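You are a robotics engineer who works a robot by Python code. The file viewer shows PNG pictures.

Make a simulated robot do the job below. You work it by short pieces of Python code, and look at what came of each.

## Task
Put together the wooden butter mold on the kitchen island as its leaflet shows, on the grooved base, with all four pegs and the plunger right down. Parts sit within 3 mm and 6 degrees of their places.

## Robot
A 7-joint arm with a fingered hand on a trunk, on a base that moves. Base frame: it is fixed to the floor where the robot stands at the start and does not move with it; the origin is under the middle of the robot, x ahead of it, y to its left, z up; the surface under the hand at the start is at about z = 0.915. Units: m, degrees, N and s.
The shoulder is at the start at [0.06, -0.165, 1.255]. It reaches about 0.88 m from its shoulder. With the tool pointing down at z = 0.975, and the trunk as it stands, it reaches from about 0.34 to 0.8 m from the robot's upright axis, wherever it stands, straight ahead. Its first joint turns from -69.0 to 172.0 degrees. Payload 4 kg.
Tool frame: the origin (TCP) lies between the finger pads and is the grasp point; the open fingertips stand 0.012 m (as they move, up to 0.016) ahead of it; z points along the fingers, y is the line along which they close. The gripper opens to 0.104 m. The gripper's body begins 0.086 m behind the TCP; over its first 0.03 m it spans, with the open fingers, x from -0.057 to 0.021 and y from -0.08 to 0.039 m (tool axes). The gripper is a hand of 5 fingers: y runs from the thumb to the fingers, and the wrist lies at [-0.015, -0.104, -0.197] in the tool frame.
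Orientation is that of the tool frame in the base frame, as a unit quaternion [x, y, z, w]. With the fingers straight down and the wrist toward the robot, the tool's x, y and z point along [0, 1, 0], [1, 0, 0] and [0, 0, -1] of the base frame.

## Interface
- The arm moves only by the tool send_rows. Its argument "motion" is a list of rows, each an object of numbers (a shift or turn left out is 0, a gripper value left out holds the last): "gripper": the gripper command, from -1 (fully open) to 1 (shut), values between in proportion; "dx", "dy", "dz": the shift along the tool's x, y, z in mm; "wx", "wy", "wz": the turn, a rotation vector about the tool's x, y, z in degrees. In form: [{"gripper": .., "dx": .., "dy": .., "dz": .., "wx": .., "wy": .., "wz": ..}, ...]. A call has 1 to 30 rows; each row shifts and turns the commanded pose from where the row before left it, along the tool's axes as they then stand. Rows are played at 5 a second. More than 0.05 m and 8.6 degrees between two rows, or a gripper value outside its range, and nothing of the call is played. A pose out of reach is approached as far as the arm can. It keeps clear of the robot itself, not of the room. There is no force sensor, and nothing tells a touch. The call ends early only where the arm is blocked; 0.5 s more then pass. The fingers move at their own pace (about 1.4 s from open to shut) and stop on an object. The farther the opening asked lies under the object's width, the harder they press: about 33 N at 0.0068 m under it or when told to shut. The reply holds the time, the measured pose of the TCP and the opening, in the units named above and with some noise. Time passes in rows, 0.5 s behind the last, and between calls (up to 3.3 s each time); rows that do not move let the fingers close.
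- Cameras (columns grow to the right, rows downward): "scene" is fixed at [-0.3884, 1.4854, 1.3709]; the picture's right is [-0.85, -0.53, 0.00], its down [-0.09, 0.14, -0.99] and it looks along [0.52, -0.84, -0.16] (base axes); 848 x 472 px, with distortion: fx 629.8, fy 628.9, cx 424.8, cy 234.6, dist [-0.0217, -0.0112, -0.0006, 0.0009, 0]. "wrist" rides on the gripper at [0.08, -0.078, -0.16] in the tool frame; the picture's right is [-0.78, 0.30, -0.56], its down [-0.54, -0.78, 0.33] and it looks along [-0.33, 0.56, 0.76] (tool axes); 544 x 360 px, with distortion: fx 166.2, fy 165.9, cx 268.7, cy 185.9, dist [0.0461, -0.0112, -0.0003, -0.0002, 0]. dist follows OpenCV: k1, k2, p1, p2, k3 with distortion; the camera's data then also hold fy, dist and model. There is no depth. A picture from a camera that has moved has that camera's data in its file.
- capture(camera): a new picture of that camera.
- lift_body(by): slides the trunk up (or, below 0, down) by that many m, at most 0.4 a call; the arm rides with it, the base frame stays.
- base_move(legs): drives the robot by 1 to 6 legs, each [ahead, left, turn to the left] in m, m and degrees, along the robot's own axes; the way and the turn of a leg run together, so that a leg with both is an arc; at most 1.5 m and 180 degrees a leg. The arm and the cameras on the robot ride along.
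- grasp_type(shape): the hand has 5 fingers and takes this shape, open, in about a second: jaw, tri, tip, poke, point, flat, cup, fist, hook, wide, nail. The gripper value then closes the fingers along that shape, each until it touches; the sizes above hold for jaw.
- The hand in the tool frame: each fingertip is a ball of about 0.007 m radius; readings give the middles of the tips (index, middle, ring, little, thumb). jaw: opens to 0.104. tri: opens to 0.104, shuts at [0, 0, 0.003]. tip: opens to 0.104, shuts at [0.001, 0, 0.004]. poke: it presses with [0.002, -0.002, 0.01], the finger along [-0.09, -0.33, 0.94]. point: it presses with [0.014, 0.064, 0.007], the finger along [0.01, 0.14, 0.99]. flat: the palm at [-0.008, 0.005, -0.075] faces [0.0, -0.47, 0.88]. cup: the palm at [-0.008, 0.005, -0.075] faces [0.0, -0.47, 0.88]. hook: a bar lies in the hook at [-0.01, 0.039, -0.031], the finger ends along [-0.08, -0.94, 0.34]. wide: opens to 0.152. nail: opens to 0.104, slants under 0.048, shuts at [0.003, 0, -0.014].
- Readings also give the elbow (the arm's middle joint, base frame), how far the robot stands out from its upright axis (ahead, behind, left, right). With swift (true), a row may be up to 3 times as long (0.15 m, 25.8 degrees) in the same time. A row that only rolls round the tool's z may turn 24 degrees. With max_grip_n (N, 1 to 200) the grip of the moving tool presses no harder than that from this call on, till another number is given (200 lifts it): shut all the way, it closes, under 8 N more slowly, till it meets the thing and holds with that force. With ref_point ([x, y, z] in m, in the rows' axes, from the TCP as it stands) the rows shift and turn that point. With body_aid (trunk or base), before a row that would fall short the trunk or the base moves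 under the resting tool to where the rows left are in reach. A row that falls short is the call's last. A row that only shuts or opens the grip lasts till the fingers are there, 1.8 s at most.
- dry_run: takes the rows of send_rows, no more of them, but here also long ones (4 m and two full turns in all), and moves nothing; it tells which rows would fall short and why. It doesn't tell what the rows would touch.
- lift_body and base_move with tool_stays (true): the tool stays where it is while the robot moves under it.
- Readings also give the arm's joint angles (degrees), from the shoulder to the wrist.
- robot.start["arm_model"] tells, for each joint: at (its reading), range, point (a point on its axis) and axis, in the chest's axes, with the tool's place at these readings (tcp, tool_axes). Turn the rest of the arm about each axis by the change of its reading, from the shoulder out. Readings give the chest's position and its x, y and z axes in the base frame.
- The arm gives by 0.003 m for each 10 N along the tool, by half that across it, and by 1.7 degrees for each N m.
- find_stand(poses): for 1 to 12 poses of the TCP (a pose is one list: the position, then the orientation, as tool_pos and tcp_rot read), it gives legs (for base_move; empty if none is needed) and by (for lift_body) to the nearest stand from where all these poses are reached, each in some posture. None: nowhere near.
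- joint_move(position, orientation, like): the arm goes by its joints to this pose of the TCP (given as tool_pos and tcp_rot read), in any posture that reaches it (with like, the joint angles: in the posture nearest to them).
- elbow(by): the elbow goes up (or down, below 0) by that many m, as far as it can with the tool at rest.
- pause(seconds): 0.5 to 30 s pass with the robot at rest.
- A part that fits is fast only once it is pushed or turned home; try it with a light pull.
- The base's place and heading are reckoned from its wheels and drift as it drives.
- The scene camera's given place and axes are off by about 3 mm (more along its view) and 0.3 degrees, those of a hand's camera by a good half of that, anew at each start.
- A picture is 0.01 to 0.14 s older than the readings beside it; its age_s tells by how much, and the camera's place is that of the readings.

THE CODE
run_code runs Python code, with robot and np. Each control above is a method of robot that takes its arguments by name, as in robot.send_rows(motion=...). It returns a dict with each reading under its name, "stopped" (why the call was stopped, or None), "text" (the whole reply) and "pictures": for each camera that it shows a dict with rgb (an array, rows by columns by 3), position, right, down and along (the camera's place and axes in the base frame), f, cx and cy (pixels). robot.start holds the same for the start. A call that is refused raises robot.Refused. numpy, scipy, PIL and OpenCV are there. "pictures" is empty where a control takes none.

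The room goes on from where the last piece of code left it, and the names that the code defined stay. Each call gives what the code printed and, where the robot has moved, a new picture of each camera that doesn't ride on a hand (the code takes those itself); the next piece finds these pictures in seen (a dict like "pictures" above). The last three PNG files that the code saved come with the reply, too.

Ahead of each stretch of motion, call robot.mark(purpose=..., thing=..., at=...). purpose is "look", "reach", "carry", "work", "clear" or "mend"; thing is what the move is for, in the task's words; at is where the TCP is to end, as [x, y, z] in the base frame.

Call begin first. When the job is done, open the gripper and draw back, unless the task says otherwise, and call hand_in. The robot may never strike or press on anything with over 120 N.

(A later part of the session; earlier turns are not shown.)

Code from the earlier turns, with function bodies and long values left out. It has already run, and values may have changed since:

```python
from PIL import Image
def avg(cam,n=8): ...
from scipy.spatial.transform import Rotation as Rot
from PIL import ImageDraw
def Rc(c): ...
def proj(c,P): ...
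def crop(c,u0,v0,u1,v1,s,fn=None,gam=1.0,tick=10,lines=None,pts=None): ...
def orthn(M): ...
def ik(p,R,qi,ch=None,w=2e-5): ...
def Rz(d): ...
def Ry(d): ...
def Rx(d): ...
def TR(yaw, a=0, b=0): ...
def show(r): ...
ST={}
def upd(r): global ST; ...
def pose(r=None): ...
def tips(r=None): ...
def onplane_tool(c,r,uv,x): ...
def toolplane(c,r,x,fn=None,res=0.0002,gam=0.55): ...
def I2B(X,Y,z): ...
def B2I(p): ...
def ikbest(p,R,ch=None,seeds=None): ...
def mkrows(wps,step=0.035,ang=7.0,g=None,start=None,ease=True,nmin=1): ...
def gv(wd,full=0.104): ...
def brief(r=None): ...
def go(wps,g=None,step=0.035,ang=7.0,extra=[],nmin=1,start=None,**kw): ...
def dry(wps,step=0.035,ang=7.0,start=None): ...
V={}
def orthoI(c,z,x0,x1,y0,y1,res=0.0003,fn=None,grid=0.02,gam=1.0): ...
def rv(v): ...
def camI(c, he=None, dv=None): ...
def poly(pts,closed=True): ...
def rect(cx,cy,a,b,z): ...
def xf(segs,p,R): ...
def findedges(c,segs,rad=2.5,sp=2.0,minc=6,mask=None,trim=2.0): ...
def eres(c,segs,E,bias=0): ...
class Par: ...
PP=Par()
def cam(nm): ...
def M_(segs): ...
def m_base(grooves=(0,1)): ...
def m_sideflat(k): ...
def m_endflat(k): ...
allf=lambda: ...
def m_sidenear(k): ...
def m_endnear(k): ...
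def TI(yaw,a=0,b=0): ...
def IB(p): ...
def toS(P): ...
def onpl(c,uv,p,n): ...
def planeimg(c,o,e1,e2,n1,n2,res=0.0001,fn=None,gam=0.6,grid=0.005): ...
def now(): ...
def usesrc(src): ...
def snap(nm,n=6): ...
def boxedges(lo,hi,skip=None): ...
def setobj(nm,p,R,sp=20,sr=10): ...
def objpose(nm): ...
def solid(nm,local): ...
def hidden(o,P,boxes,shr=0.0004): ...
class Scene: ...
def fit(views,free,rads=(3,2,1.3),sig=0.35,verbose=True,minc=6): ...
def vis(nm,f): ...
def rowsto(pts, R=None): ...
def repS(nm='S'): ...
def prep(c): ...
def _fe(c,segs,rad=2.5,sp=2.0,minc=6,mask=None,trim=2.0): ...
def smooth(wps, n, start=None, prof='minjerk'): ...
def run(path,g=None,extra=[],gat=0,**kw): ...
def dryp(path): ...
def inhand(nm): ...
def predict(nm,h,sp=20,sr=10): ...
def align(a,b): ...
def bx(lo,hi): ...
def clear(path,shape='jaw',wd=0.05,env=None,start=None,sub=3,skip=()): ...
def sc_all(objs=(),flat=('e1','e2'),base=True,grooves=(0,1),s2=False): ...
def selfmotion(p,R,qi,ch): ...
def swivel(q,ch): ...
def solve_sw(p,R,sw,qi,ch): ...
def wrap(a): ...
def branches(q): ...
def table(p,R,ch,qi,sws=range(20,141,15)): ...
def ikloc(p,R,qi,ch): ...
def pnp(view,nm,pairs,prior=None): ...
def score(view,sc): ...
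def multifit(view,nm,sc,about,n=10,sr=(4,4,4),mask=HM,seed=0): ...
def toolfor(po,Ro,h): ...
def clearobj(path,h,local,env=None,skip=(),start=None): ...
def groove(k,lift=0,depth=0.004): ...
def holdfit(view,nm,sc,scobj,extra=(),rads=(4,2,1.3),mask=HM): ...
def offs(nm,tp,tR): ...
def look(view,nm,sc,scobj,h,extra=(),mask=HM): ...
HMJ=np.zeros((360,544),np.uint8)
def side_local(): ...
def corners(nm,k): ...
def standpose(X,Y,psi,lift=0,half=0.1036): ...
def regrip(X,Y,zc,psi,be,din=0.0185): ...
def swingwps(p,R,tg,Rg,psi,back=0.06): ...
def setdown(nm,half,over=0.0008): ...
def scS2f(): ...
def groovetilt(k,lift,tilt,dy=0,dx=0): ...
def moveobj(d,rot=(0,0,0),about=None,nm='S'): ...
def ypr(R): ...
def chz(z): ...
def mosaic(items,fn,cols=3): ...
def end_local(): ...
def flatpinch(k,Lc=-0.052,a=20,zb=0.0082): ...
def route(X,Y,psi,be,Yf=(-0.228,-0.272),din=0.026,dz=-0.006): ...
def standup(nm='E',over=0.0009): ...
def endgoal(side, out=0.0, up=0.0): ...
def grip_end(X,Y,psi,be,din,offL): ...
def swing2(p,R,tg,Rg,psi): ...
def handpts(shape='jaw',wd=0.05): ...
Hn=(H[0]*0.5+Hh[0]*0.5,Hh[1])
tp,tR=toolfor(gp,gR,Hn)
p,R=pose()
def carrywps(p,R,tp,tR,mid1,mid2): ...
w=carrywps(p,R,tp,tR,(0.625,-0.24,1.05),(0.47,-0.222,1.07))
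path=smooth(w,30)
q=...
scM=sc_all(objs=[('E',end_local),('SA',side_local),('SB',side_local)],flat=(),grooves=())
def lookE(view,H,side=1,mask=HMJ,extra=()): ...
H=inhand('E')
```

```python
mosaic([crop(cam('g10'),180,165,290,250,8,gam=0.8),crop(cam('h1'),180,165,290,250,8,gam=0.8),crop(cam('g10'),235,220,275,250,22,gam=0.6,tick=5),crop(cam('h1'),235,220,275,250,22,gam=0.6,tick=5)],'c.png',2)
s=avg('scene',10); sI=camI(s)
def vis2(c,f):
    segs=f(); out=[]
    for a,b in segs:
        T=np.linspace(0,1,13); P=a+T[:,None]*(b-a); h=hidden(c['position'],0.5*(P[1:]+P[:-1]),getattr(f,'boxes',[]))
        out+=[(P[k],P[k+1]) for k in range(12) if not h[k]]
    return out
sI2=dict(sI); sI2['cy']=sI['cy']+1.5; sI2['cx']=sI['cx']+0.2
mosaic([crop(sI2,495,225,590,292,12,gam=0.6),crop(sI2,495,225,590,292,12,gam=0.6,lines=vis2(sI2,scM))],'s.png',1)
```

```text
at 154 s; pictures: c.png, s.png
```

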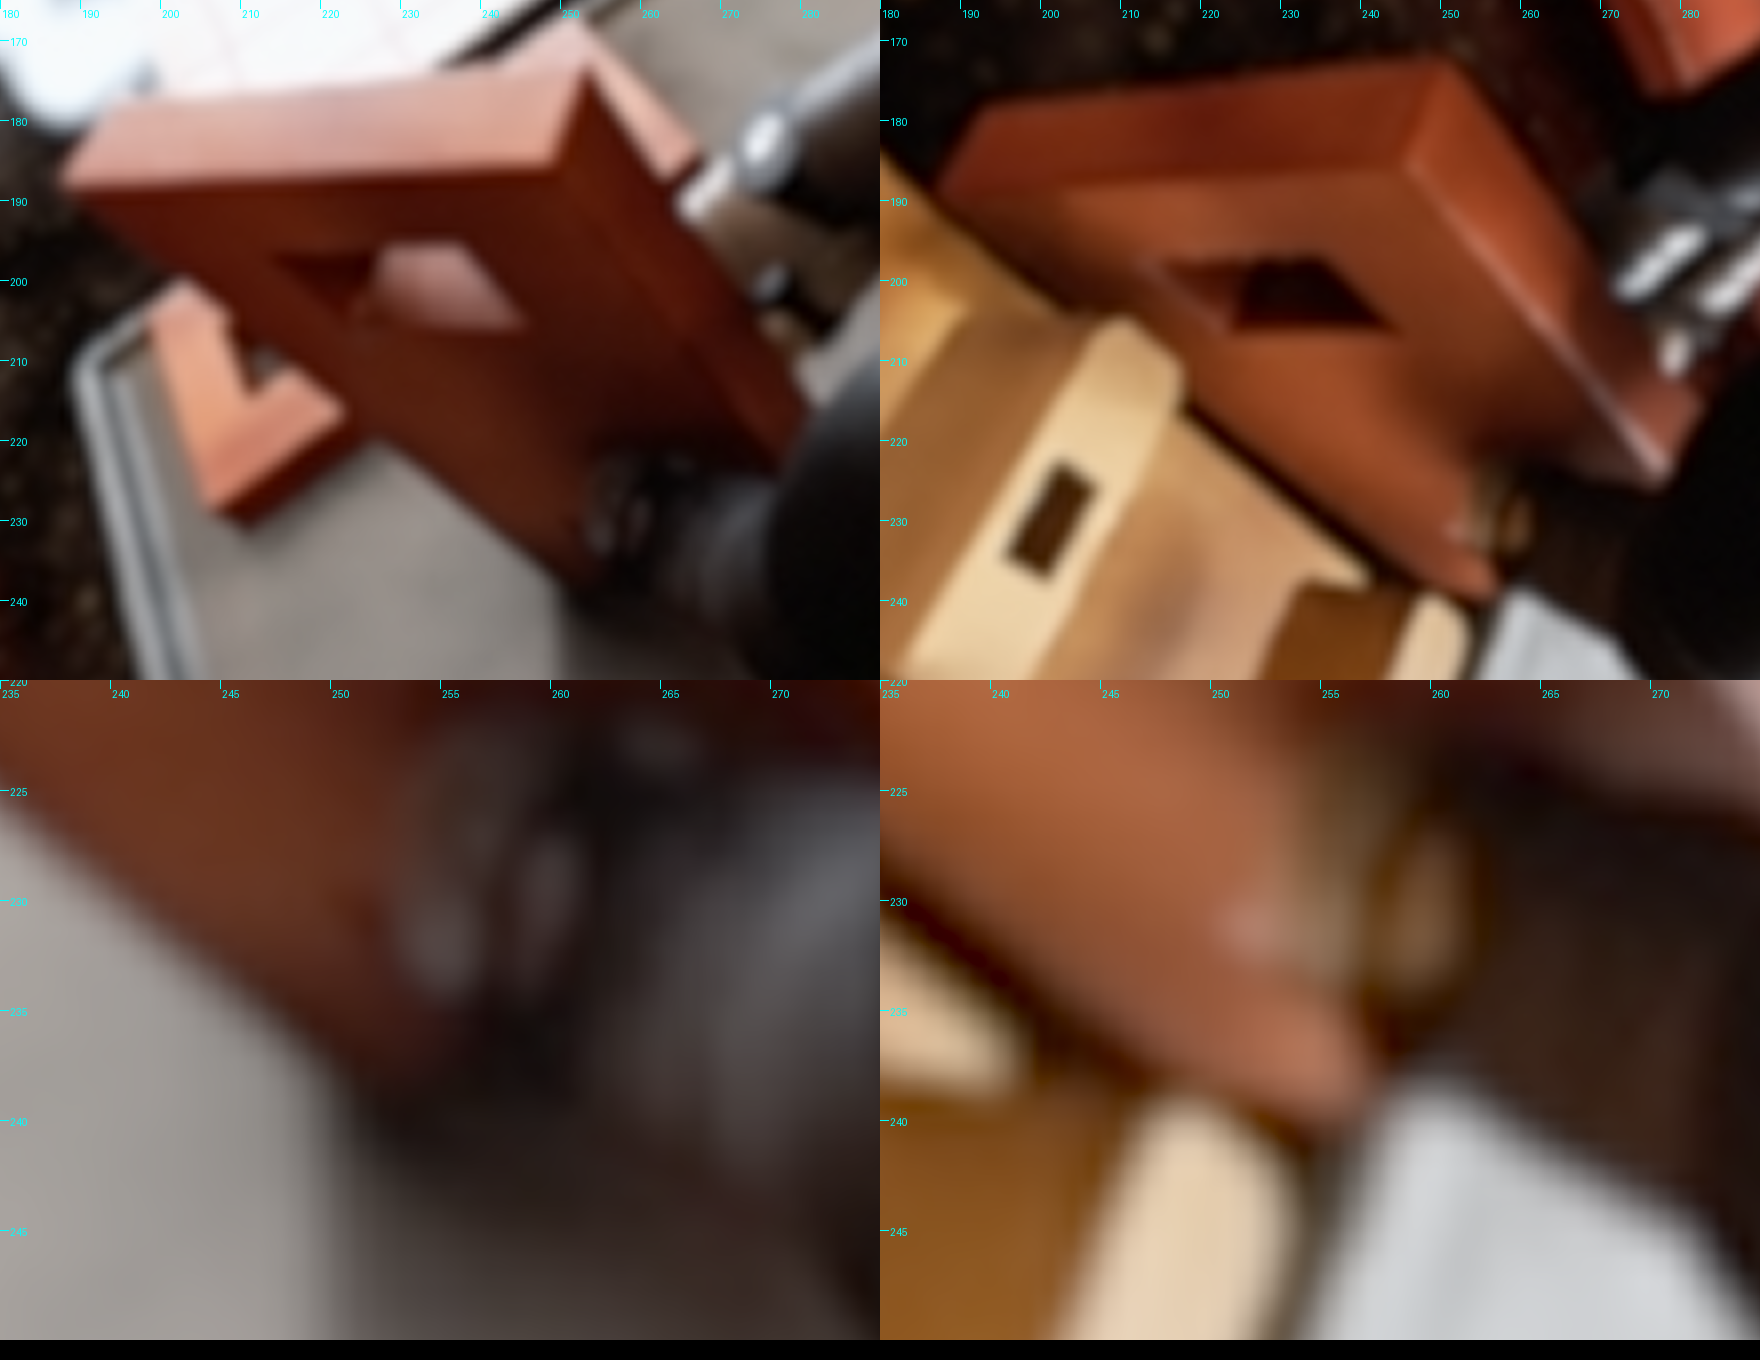

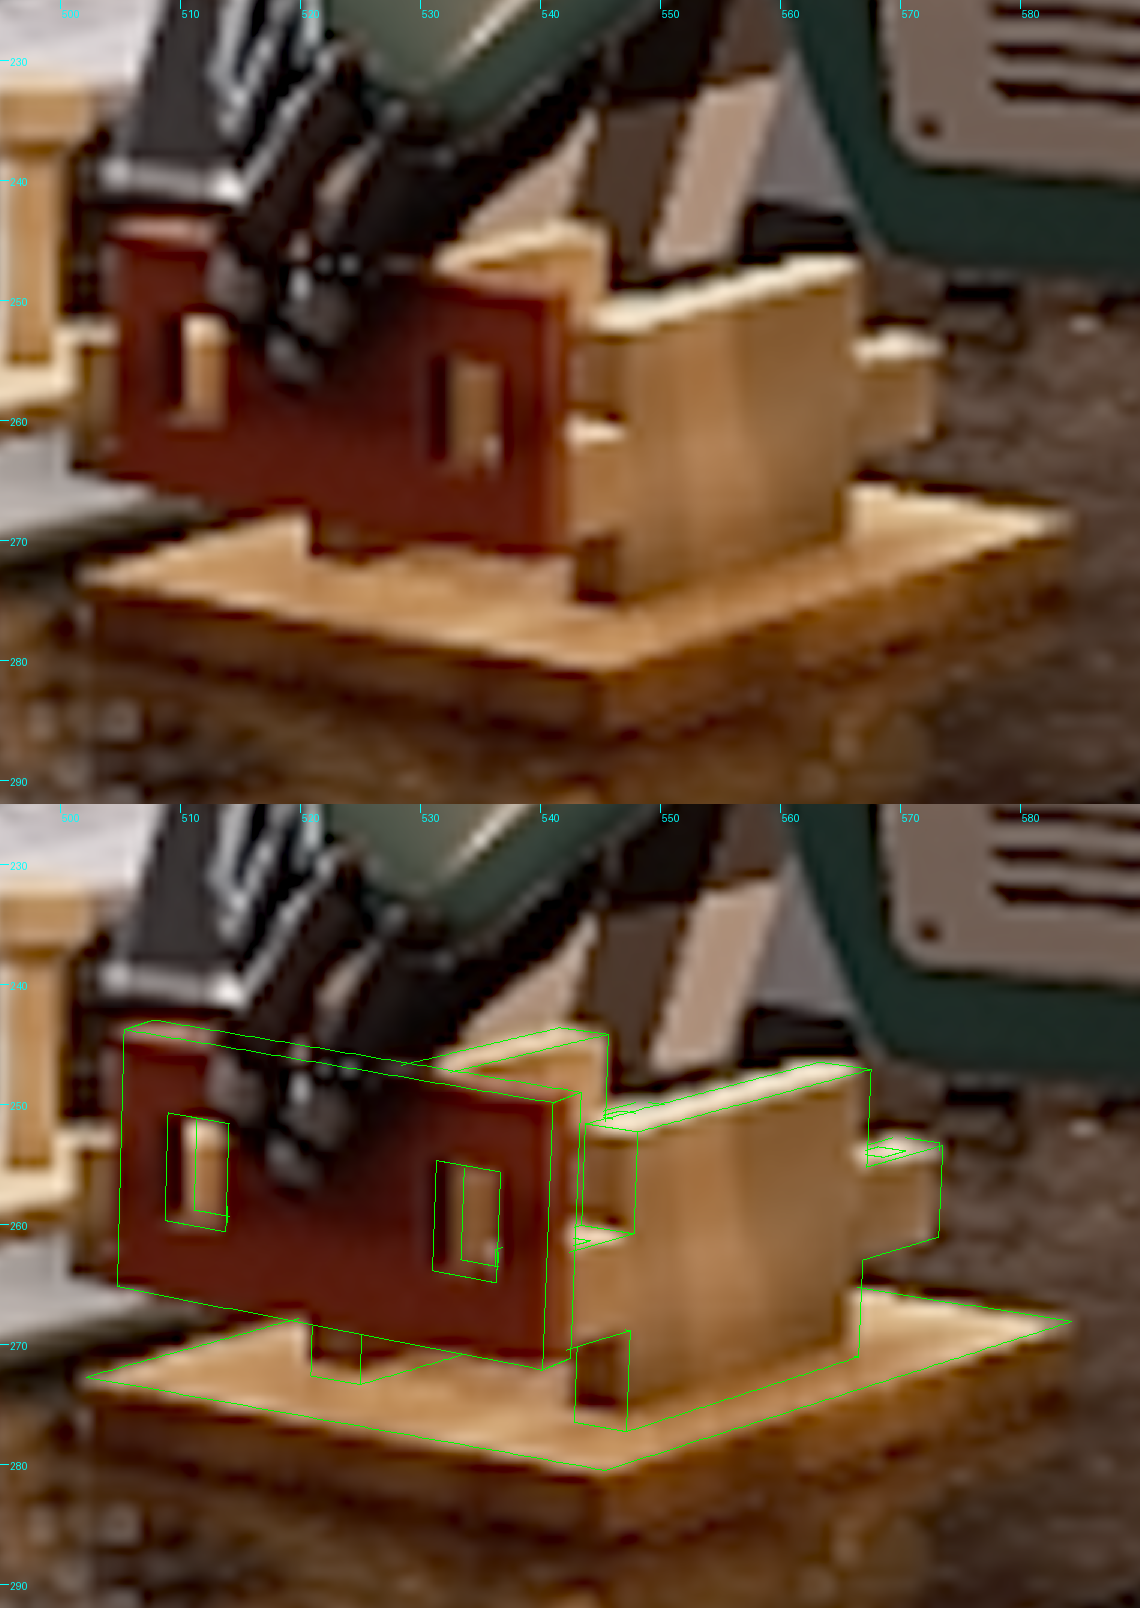

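```python
PP.add('sc',[0]*6,[3,3,3,.4,.4,.4])
def cam(nm):
    c=V[nm]
    if 'st' in c: return camI(c,PP['he'],PP.v.get('dv_'+nm))
    d=camI(c); x=PP['sc']; M=Rc(d)@rv(x[3:]).T; d['position']=d['position']+x[:3]/1000; d['right'],d['down'],d['along']=M; return d
def ssnap(nm,n=10,shape='tri',wd=0.014):
    V[nm]=avg('scene',n); c=cam(nm); hp=handpts(shape,wd); p,R=pose(); P=B2I(hp[:,:3]@R.T+p); U=proj(c,P); dist=(P-c['position'])@c['along']
    m=Image.new('L',(848,472),0); d=ImageDraw.Draw(m)
    for u,r in zip(U,(hp[:,3]+0.003)/dist*630+0.7): d.ellipse([u[0]-r,u[1]-r,u[0]+r,u[1]+r],fill=1)
    V[nm]['mask']=np.array(m)>0; return V[nm]['mask']
ssnap('sh1')
scS=sc_all(objs=[('SA',side_local),('SB',side_local)],flat=(),grooves=())
# start near the right offset
c=cam('sh1'); PP.v['sc'][3:]=-np.degrees(1.5/630)*c['right']*-1
print(proj(cam('sh1'),np.array([0.4,-0.3,0.97]))-proj(c,np.array([0.4,-0.3,0.97])))
fit({'sh1':(scM,V['sh1']['mask'])},['sc'],rads=(1.5,1.0),verbose=2)
fit({'h1':(scM,HMJ),'sh1':(scM,V['sh1']['mask'])},['E','dv_h1','sc'],rads=(2,1.3,1.0),verbose=2)
def repE(side=1):
    gp,gR=endgoal(side); offs('E',gp,gR); po,Ro=objpose('E'); print('tips in board',((B2I(tips())-po)@Ro*1000).round(1)[[0,1,4]].tolist())
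    for nm,s in (('SB',-1),('SA',1)):
        ps,Rs=objpose(nm); tip=ps-side*Rs[:,1]*0.1036
        print(nm,'tenon tip in board (U,L-mortise,N) mm',((Ro.T@(tip-po))*1000-[0,s*PP['endD'][4]/2,0]).round(2))
    print('bottom corners over base',[float(round(((po+Ro@[0.0346,l*0.0631,n*0.007])[2]*1000-PP['base'][2]),1)) for l in (-1,1) for n in (1,-1)])
repE()
crop(cam('h1'),140,150,320,300,7.5,'w.png',gam=0.7,lines=vis('h1',scM),tick=20)
crop(cam('sh1'),495,225,590,292,13,'s.png',gam=0.7,lines=vis('sh1',scM))
```

```text
[0.01030688 1.49890421]
sh1 135 med|e| 0.17
sc [0.69, -0.37, 0.05, -0.15, -0.03, -0.02] +- [2.82, 2.76, 2.77, 0.09, 0.15, 0.08]
h1 340 med|e| 0.14
sh1 134 med|e| 0.14
E [401.11, -217.87, 993.91, 0.64, -2.28, 0.81] +- [0.29, 0.24, 0.39, 0.25, 0.23, 0.21]
dv_h1 [-0.66, -1.11, 0.12, -0.03, -0.51, 0.01] +- [0.19, 0.11, 0.23, 0.09, 0.08, 0.09]
sc [0.46, -0.68, 0.06, -0.16, -0.02, -0.01] +- [2.84, 2.78, 2.77, 0.1, 0.15, 0.09]
offset mm [-0.52 54.23 26.28] rot deg [-2.75 -1.78  2.66]
tips in board [[-9.5, 3.5, -13.7], [-17.6, 17.0, -13.3], [-13.2, 8.9, 11.5]]
SB tenon tip in board (U,L-mortise,N) mm [25.89 -2.09 14.22]
SA tenon tip in board (U,L-mortise,N) mm [28.17  0.1  17.66]
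bottom corners over base [24.9, 24.2, 28.7, 28.0]
at 154 s; pictures: w.png, s.png
```

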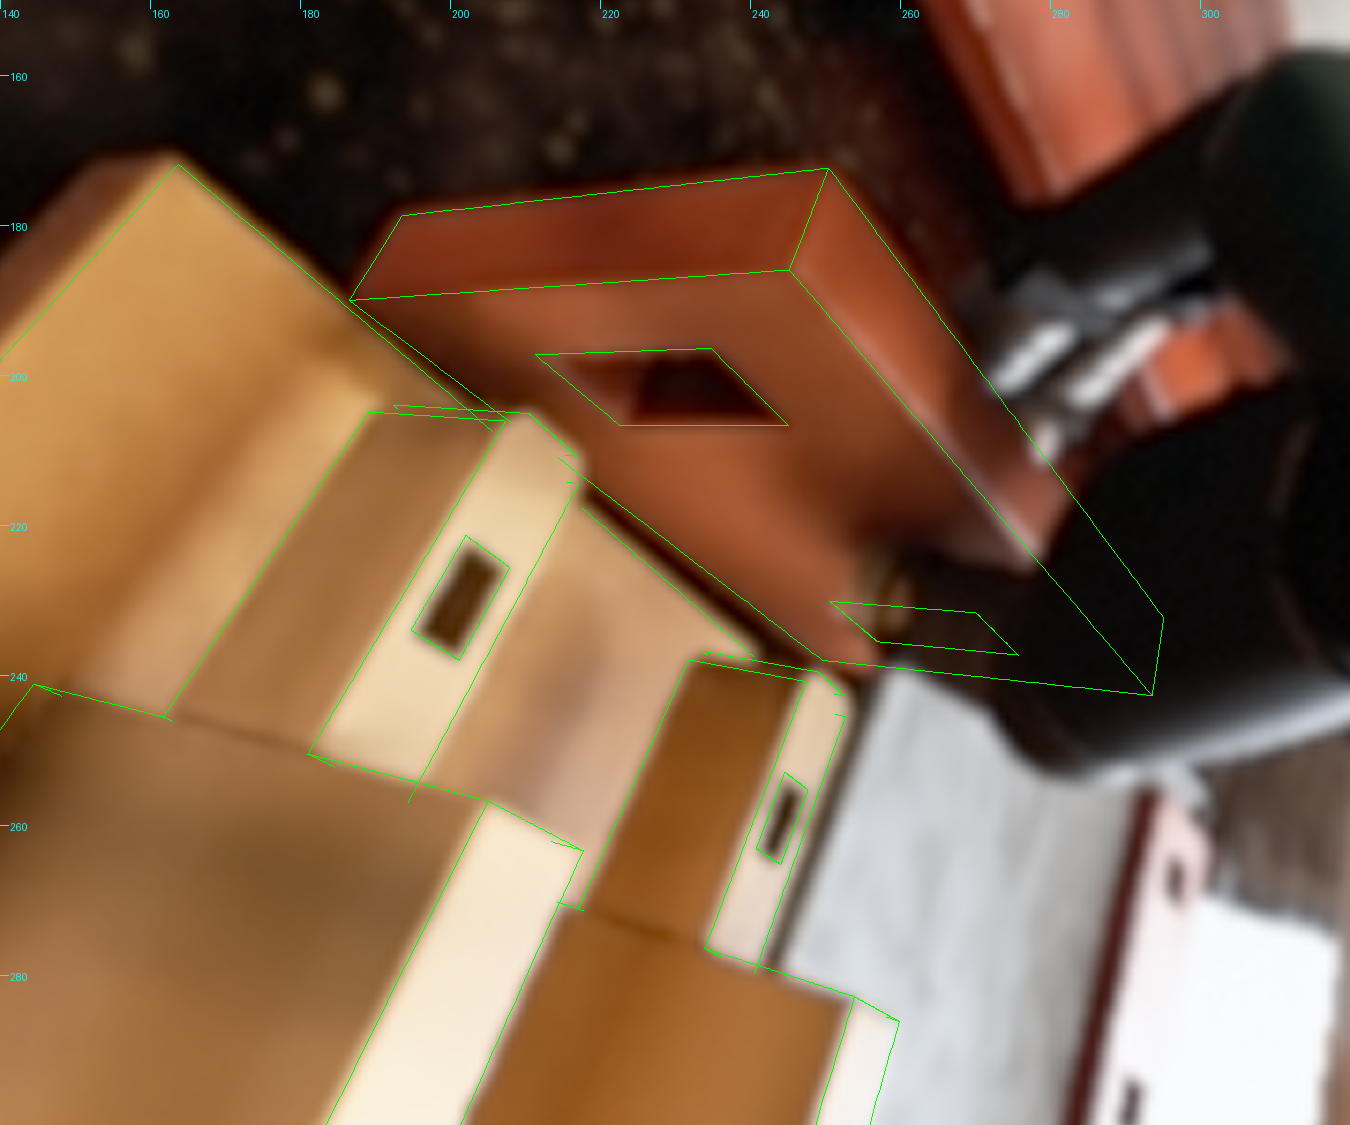

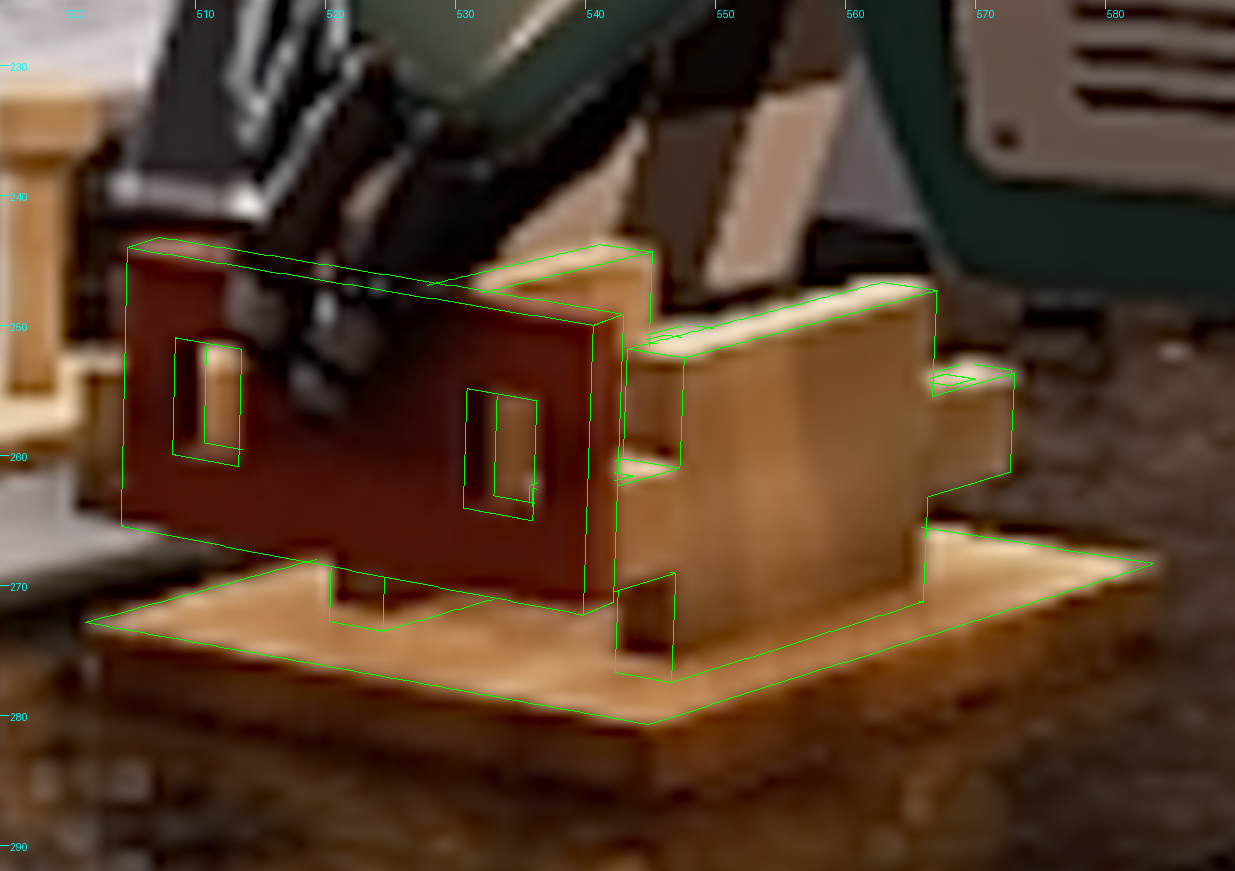

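```python
def lookE(view,H,side=1,mask=HMJ,extra=(),scene=True,shape='tri',wd=0.014):
    snap(view); vs={view:(scM,mask)}
    if scene: vs['s'+view]=(scM,ssnap('s'+view,shape=shape,wd=wd))
    if H is not None: predict('E',H,4,5)
    else: setobj('E',*objpose('E'),4,5)
    PP.add('dv_'+view,[0]*6,[1.5,1.5,1.5,.3,.3,.3]); PP.add('sc',PP['sc'],[.3,.3,.3,.01,.01,.01])
    fit({view:(scM,mask)},['E','dv_'+view],rads=(3,2),verbose=0)
    fit(vs,['E','dv_'+view,'sc',*extra],rads=(1.5,1.1),verbose=2); repE(side)
def toE(side,out,up,dx=0,nm='E'):
    # hand pose that brings the held board to its goal, by a relative move from the measured board pose
    gp,gR=endgoal(side,out,up); gp=gp+[dx,0,0]; po,Ro=objpose(nm)
    return moveobj(gp-po,np.degrees(Rot.from_matrix(gR@Ro.T).as_rotvec()),about=po)
H=inhand('E'); t1=toE(1,0.048,0.003); p,R=pose()
path=smooth([t1],6); run(path)
lookE('h2',H); H=inhand('E')
crop(cam('h2'),140,150,320,300,7.5,'w.png',gam=0.7,lines=vis('h2',scM),tick=20)
```

```text
t 155.3 stop None I [ 0.4103 -0.2212  0.9857] w 0.0058 q [  91.  109. -112.  132.  103.  -32.  -79.] chest 1.2572
  rows 6 err mm [ 0.9 -0.7 -1.3] deg [-0.1  -0.32 -0.04]
h2 301 med|e| 0.18
sh2 83 med|e| 0.16
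E [403.39, -225.23, 969.29, -0.61, 0.18, 0.16] +- [0.32, 0.35, 0.51, 0.31, 0.29, 0.27]
dv_h2 [0.7, -1.34, -0.04, -0.24, -0.61, 0.06] +- [0.21, 0.13, 0.22, 0.13, 0.08, 0.11]
sc [0.53, -0.64, 0.06, -0.16, -0.02, -0.01] +- [0.27, 0.29, 0.26, 0.01, 0.01, 0.01]
offset mm [ 1.76 46.87  1.66] rot deg [-0.72 -0.14  0.12]
tips in board [[-9.7, 2.7, -13.9], [-17.8, 16.2, -13.5], [-13.2, 8.0, 11.3]]
SB tenon tip in board (U,L-mortise,N) mm [ 1.82 -2.87  9.92]
SA tenon tip in board (U,L-mortise,N) mm [ 1.67 -0.58  9.78]
bottom corners over base [1.7, 1.5, 2.0, 1.8]
at 155 s; pictures: scene, w.png
```

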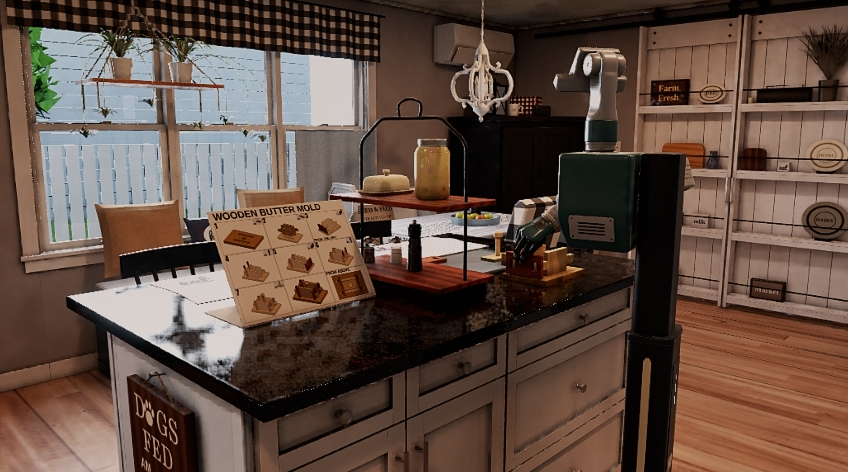

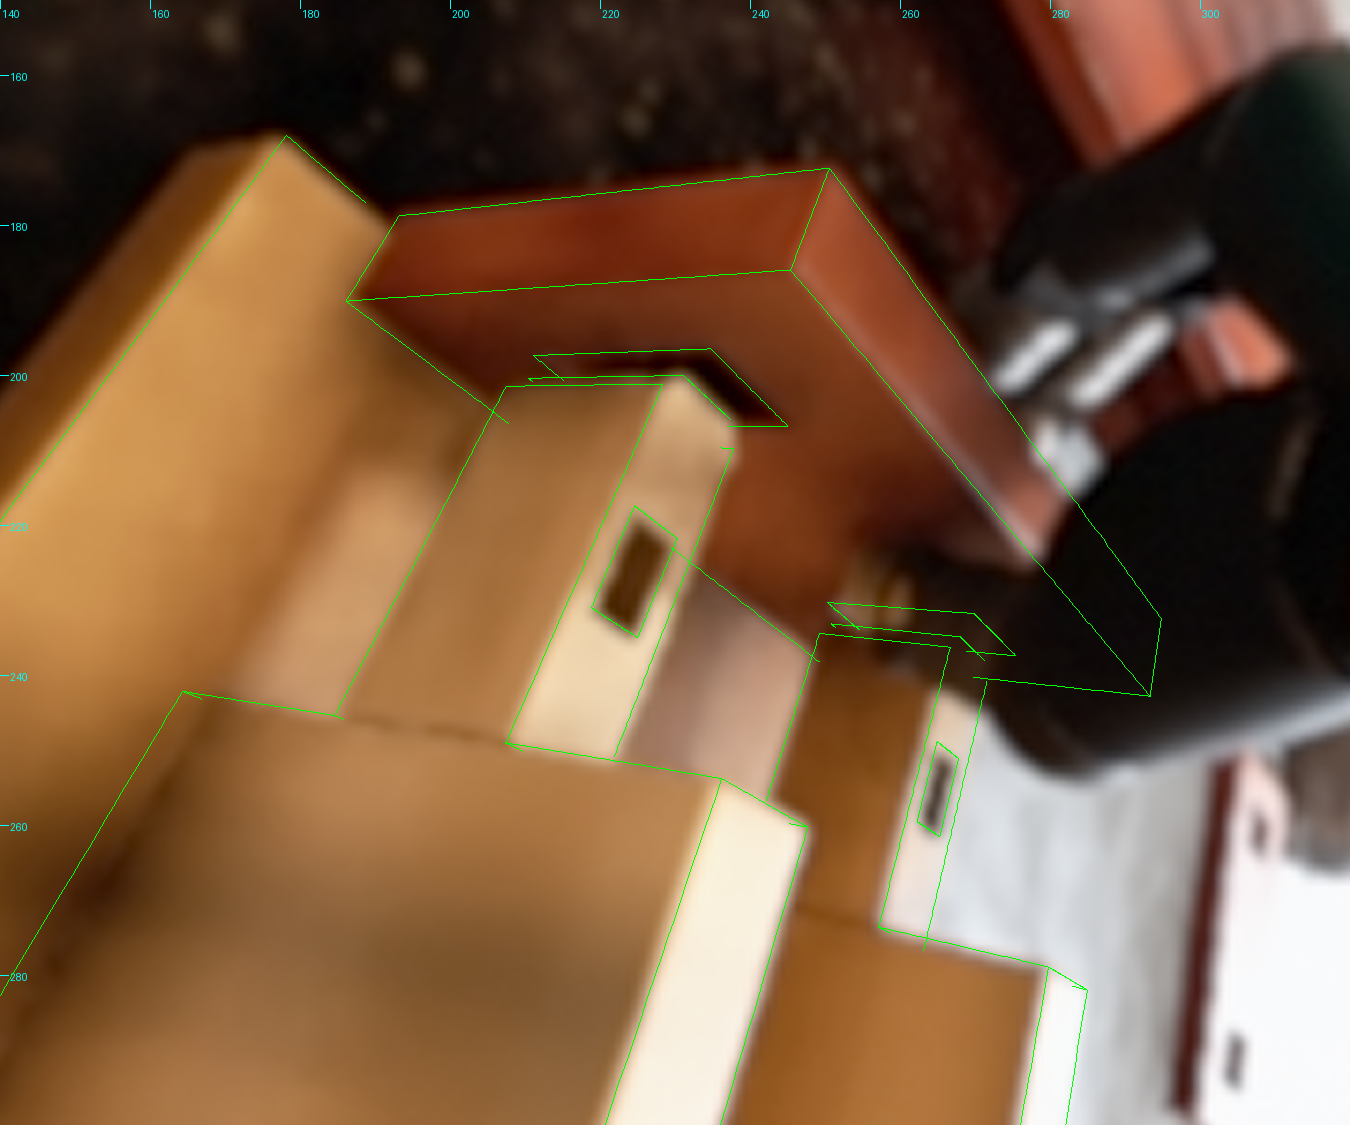

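```python
t1=toE(1,0.0465,0.0004,dx=0.0003); t2=(t1[0]+IB(np.array([0,-0.012,0])),t1[1])
p,R=pose(); path=[(0.5*(p+t1[0]),t1[1]),t1]+smooth([t2],5,start=t1)
robot.mark(purpose='work',thing='first end board onto the tenons',at=toE(1,0,0)[0].tolist())
run(path)
lookE('h3',H); H=inhand('E')
crop(cam('h3'),140,150,320,300,7.5,'w.png',gam=0.7,lines=vis('h3',scM),tick=20)
```

```text
t 157.0 stop None I [ 0.4097 -0.2348  0.984 ] w 0.0062 q [  92.  110. -113.  130.  108.  -33.  -85.] chest 1.2572
  rows 7 err mm [ 0.8 -1.  -0.5] deg [0.11 0.02 0.11]
h3 279 med|e| 0.2
sh3 78 med|e| 0.17
E [401.69, -237.54, 967.1, 0.74, -0.77, 0.03] +- [0.34, 0.42, 0.56, 0.28, 0.3, 0.3]
dv_h3 [-0.93, -0.53, -0.45, -0.19, -0.64, 0.57] +- [0.25, 0.12, 0.24, 0.13, 0.09, 0.12]
sc [0.53, -0.66, 0.09, -0.16, -0.02, -0.01] +- [0.27, 0.29, 0.26, 0.01, 0.01, 0.01]
offset mm [ 0.07 34.56 -0.53] rot deg [ 0.85 -0.75  0.14]
tips in board [[-7.5, 2.4, -12.1], [-17.9, 16.8, -12.3], [-13.7, 9.2, 12.2]]
SB tenon tip in board (U,L-mortise,N) mm [-0.88 -1.18 -2.39]
SA tenon tip in board (U,L-mortise,N) mm [-0.17  1.11 -2.5 ]
bottom corners over base [-1.3, -1.1, 0.3, 0.5]
at 157 s; pictures: scene, w.png
```

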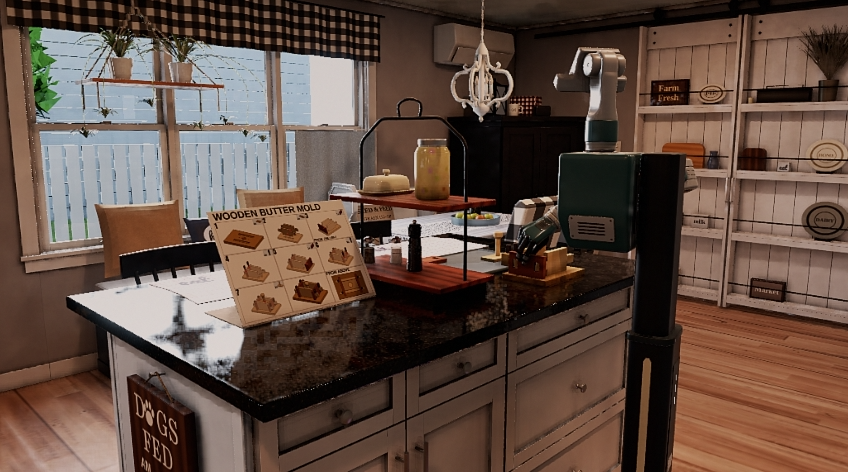

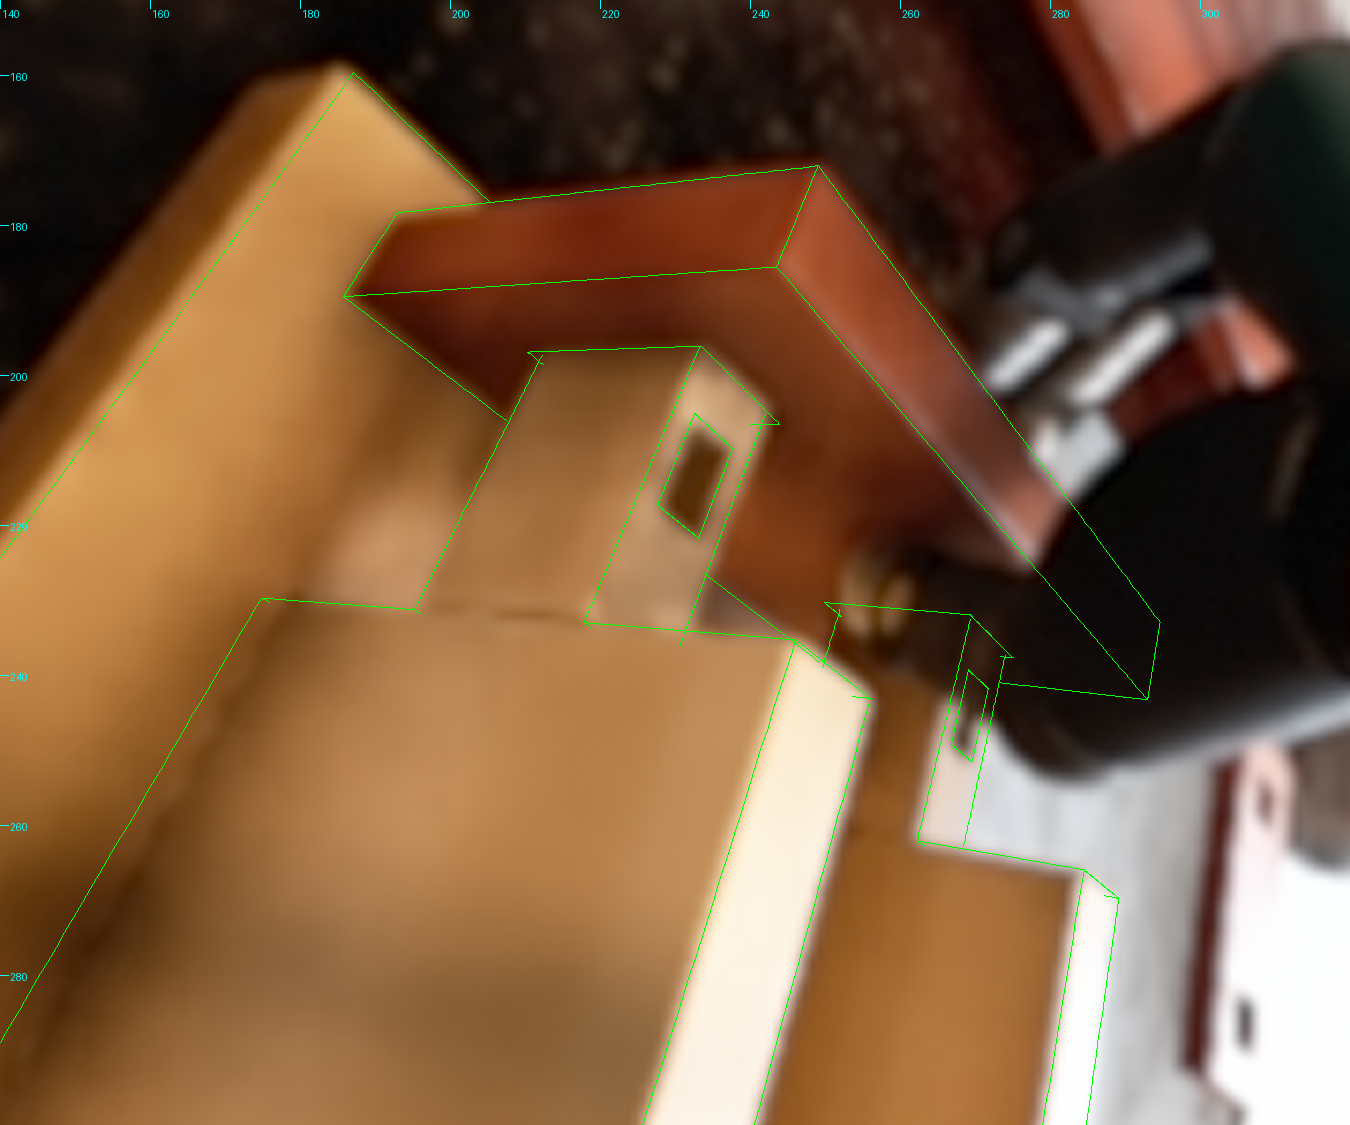

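```python
for k in ('SA','SB'): print(k,objpose(k)[0].round(4)); setobj(k,*objpose(k),1.5,1.0); PP.sig[k][2]=0.2; PP.sig[k][3]=0.1
PP.add('dv_h3',[0]*6,[1.0,1.0,1.0,.3,.3,.3])
fit({'h3':(scM,HMJ),'sh3':(scM,V['sh3']['mask'])},['E','SA','SB','dv_h3','sc'],rads=(2,1.5,1.1),verbose=2); repE()
crop(cam('h3'),60,130,330,360,5,'w.png',gam=0.7,lines=vis('h3',scM),tick=20)
crop(cam('sh3'),495,225,590,292,13,'s.png',gam=0.7,lines=vis('sh3',scM))
```

```text
SA [ 0.4423 -0.3387  0.9677]
SB [ 0.3608 -0.3387  0.9677]
h3 282 med|e| 0.16
sh3 73 med|e| 0.15
E [402.47, -238.17, 967.99, 1.01, -0.24, -0.45] +- [0.33, 0.46, 0.51, 0.28, 0.33, 0.29]
SA [442.47, -339.48, 967.79, 0.01, 0.04, 0.11] +- [0.86, 0.45, 0.19, 0.1, 0.55, 0.51]
SB [361.94, -338.36, 967.68, 0.01, 0.71, -0.52] +- [0.41, 0.37, 0.19, 0.09, 0.38, 0.24]
dv_h3 [0.41, -1.2, -0.19, 0.03, -0.08, 0.0] +- [0.27, 0.4, 0.39, 0.16, 0.23, 0.14]
sc [0.66, -0.58, 0.06, -0.16, -0.02, -0.0] +- [0.28, 0.29, 0.26, 0.01, 0.01, 0.01]
offset mm [-0.02 34.15  0.37] rot deg [ 1.12 -0.22 -0.34]
tips in board [[-6.6, 1.5, -12.7], [-17.1, 15.7, -13.1], [-12.9, 8.4, 11.4]]
SB tenon tip in board (U,L-mortise,N) mm [ 0.39  0.04 -3.03]
SA tenon tip in board (U,L-mortise,N) mm [ 0.29  0.25 -2.67]
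bottom corners over base [0.1, 0.4, 0.6, 0.8]
at 157 s; pictures: w.png, s.png
```

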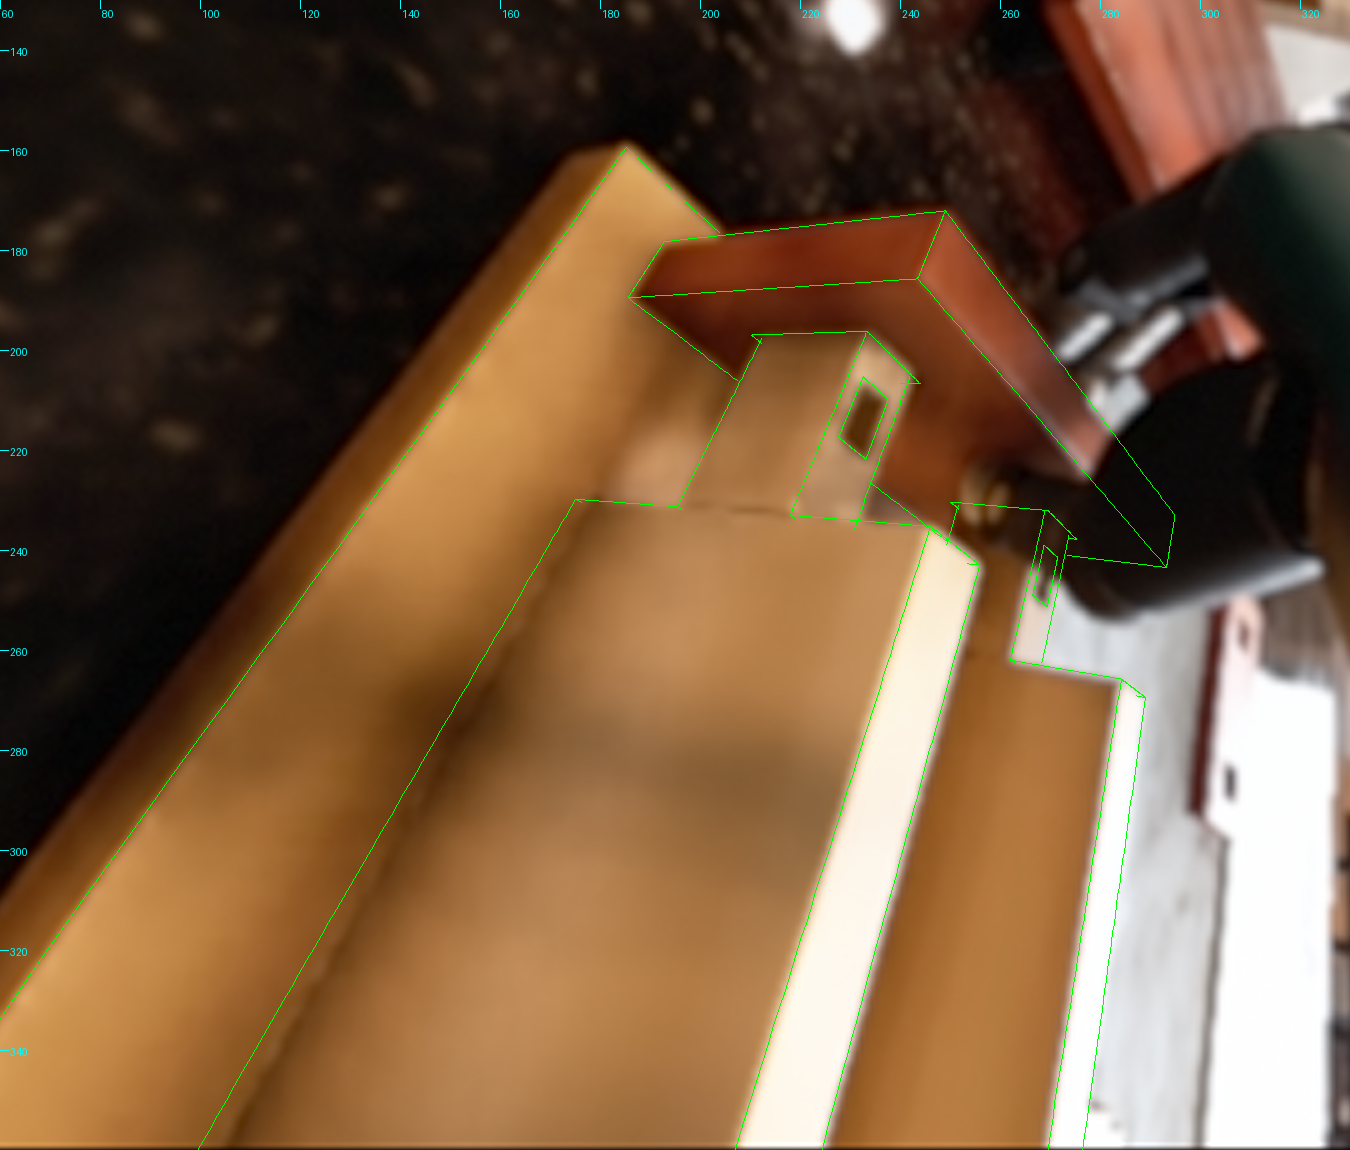

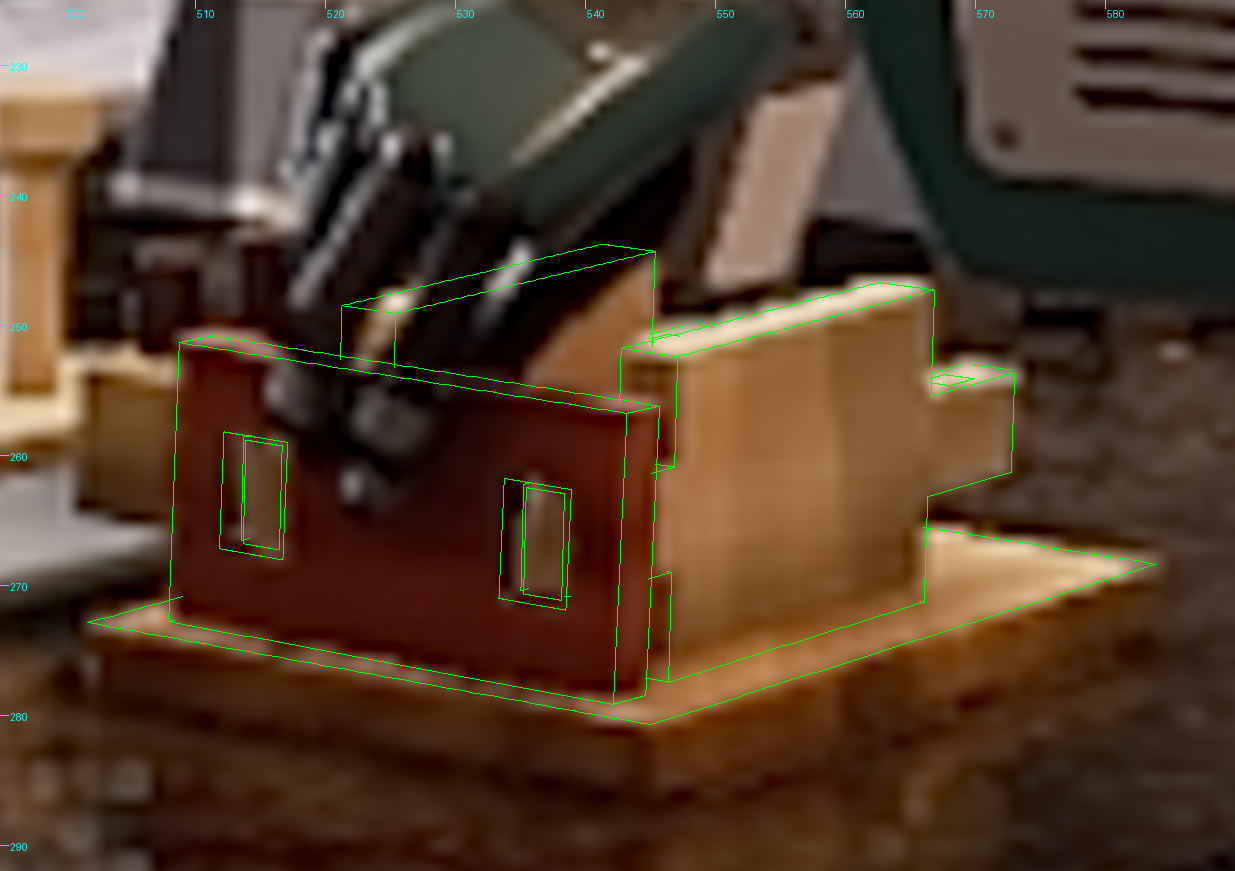

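```python
p,R=pose(); t2=(p+IB(np.array([-0.0005,-0.0315,0.0])),R)
path=smooth([t2],8); clear(path,'tri',0.012,skip=('base','counter'))
run(path)
lookE('h4',H); H=inhand('E')
crop(cam('h4'),100,110,330,330,6,'w.png',gam=0.7,lines=vis('h4',scM),tick=20)
crop(cam('sh4'),495,225,590,292,13,'s.png',gam=0.7,lines=vis('sh4',scM))
```

```text
SA 8@3[-0.01, 0.013, 0.004]; SB 6@7[0.0, -0.019, -0.045]
t 158.8 stop None I [ 0.4103 -0.2658  0.9844] w 0.0062 q [  94.  113. -113.  126.  115.  -37.  -94.] chest 1.2572
  rows 8 err mm [1.2 0.5 0.4] deg [-0.1  -0.12 -0.03]
h4 212 med|e| 0.16
sh4 106 med|e| 0.15
E [402.42, -270.23, 967.54, -0.13, 0.97, -2.15] +- [0.28, 0.51, 0.39, 0.32, 0.24, 0.45]
dv_h4 [0.37, -0.36, 0.17, -0.02, -0.03, -0.11] +- [0.18, 0.15, 0.17, 0.1, 0.09, 0.11]
sc [0.78, -0.53, 0.11, -0.16, -0.02, -0.0] +- [0.27, 0.29, 0.25, 0.01, 0.01, 0.01]
offset mm [-0.07  2.09 -0.09] rot deg [ 0.59  0.09 -2.03]
tips in board [[-7.5, 1.7, -13.8], [-18.1, 15.9, -14.5], [-13.7, 9.4, 10.2]]
SB tenon tip in board (U,L-mortise,N) mm [  0.44  -1.23 -33.89]
SA tenon tip in board (U,L-mortise,N) mm [ -0.06  -1.04 -35.89]
bottom corners over base [0.1, 0.2, -0.2, -0.0]
at 159 s; pictures: scene, w.png, s.png
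```

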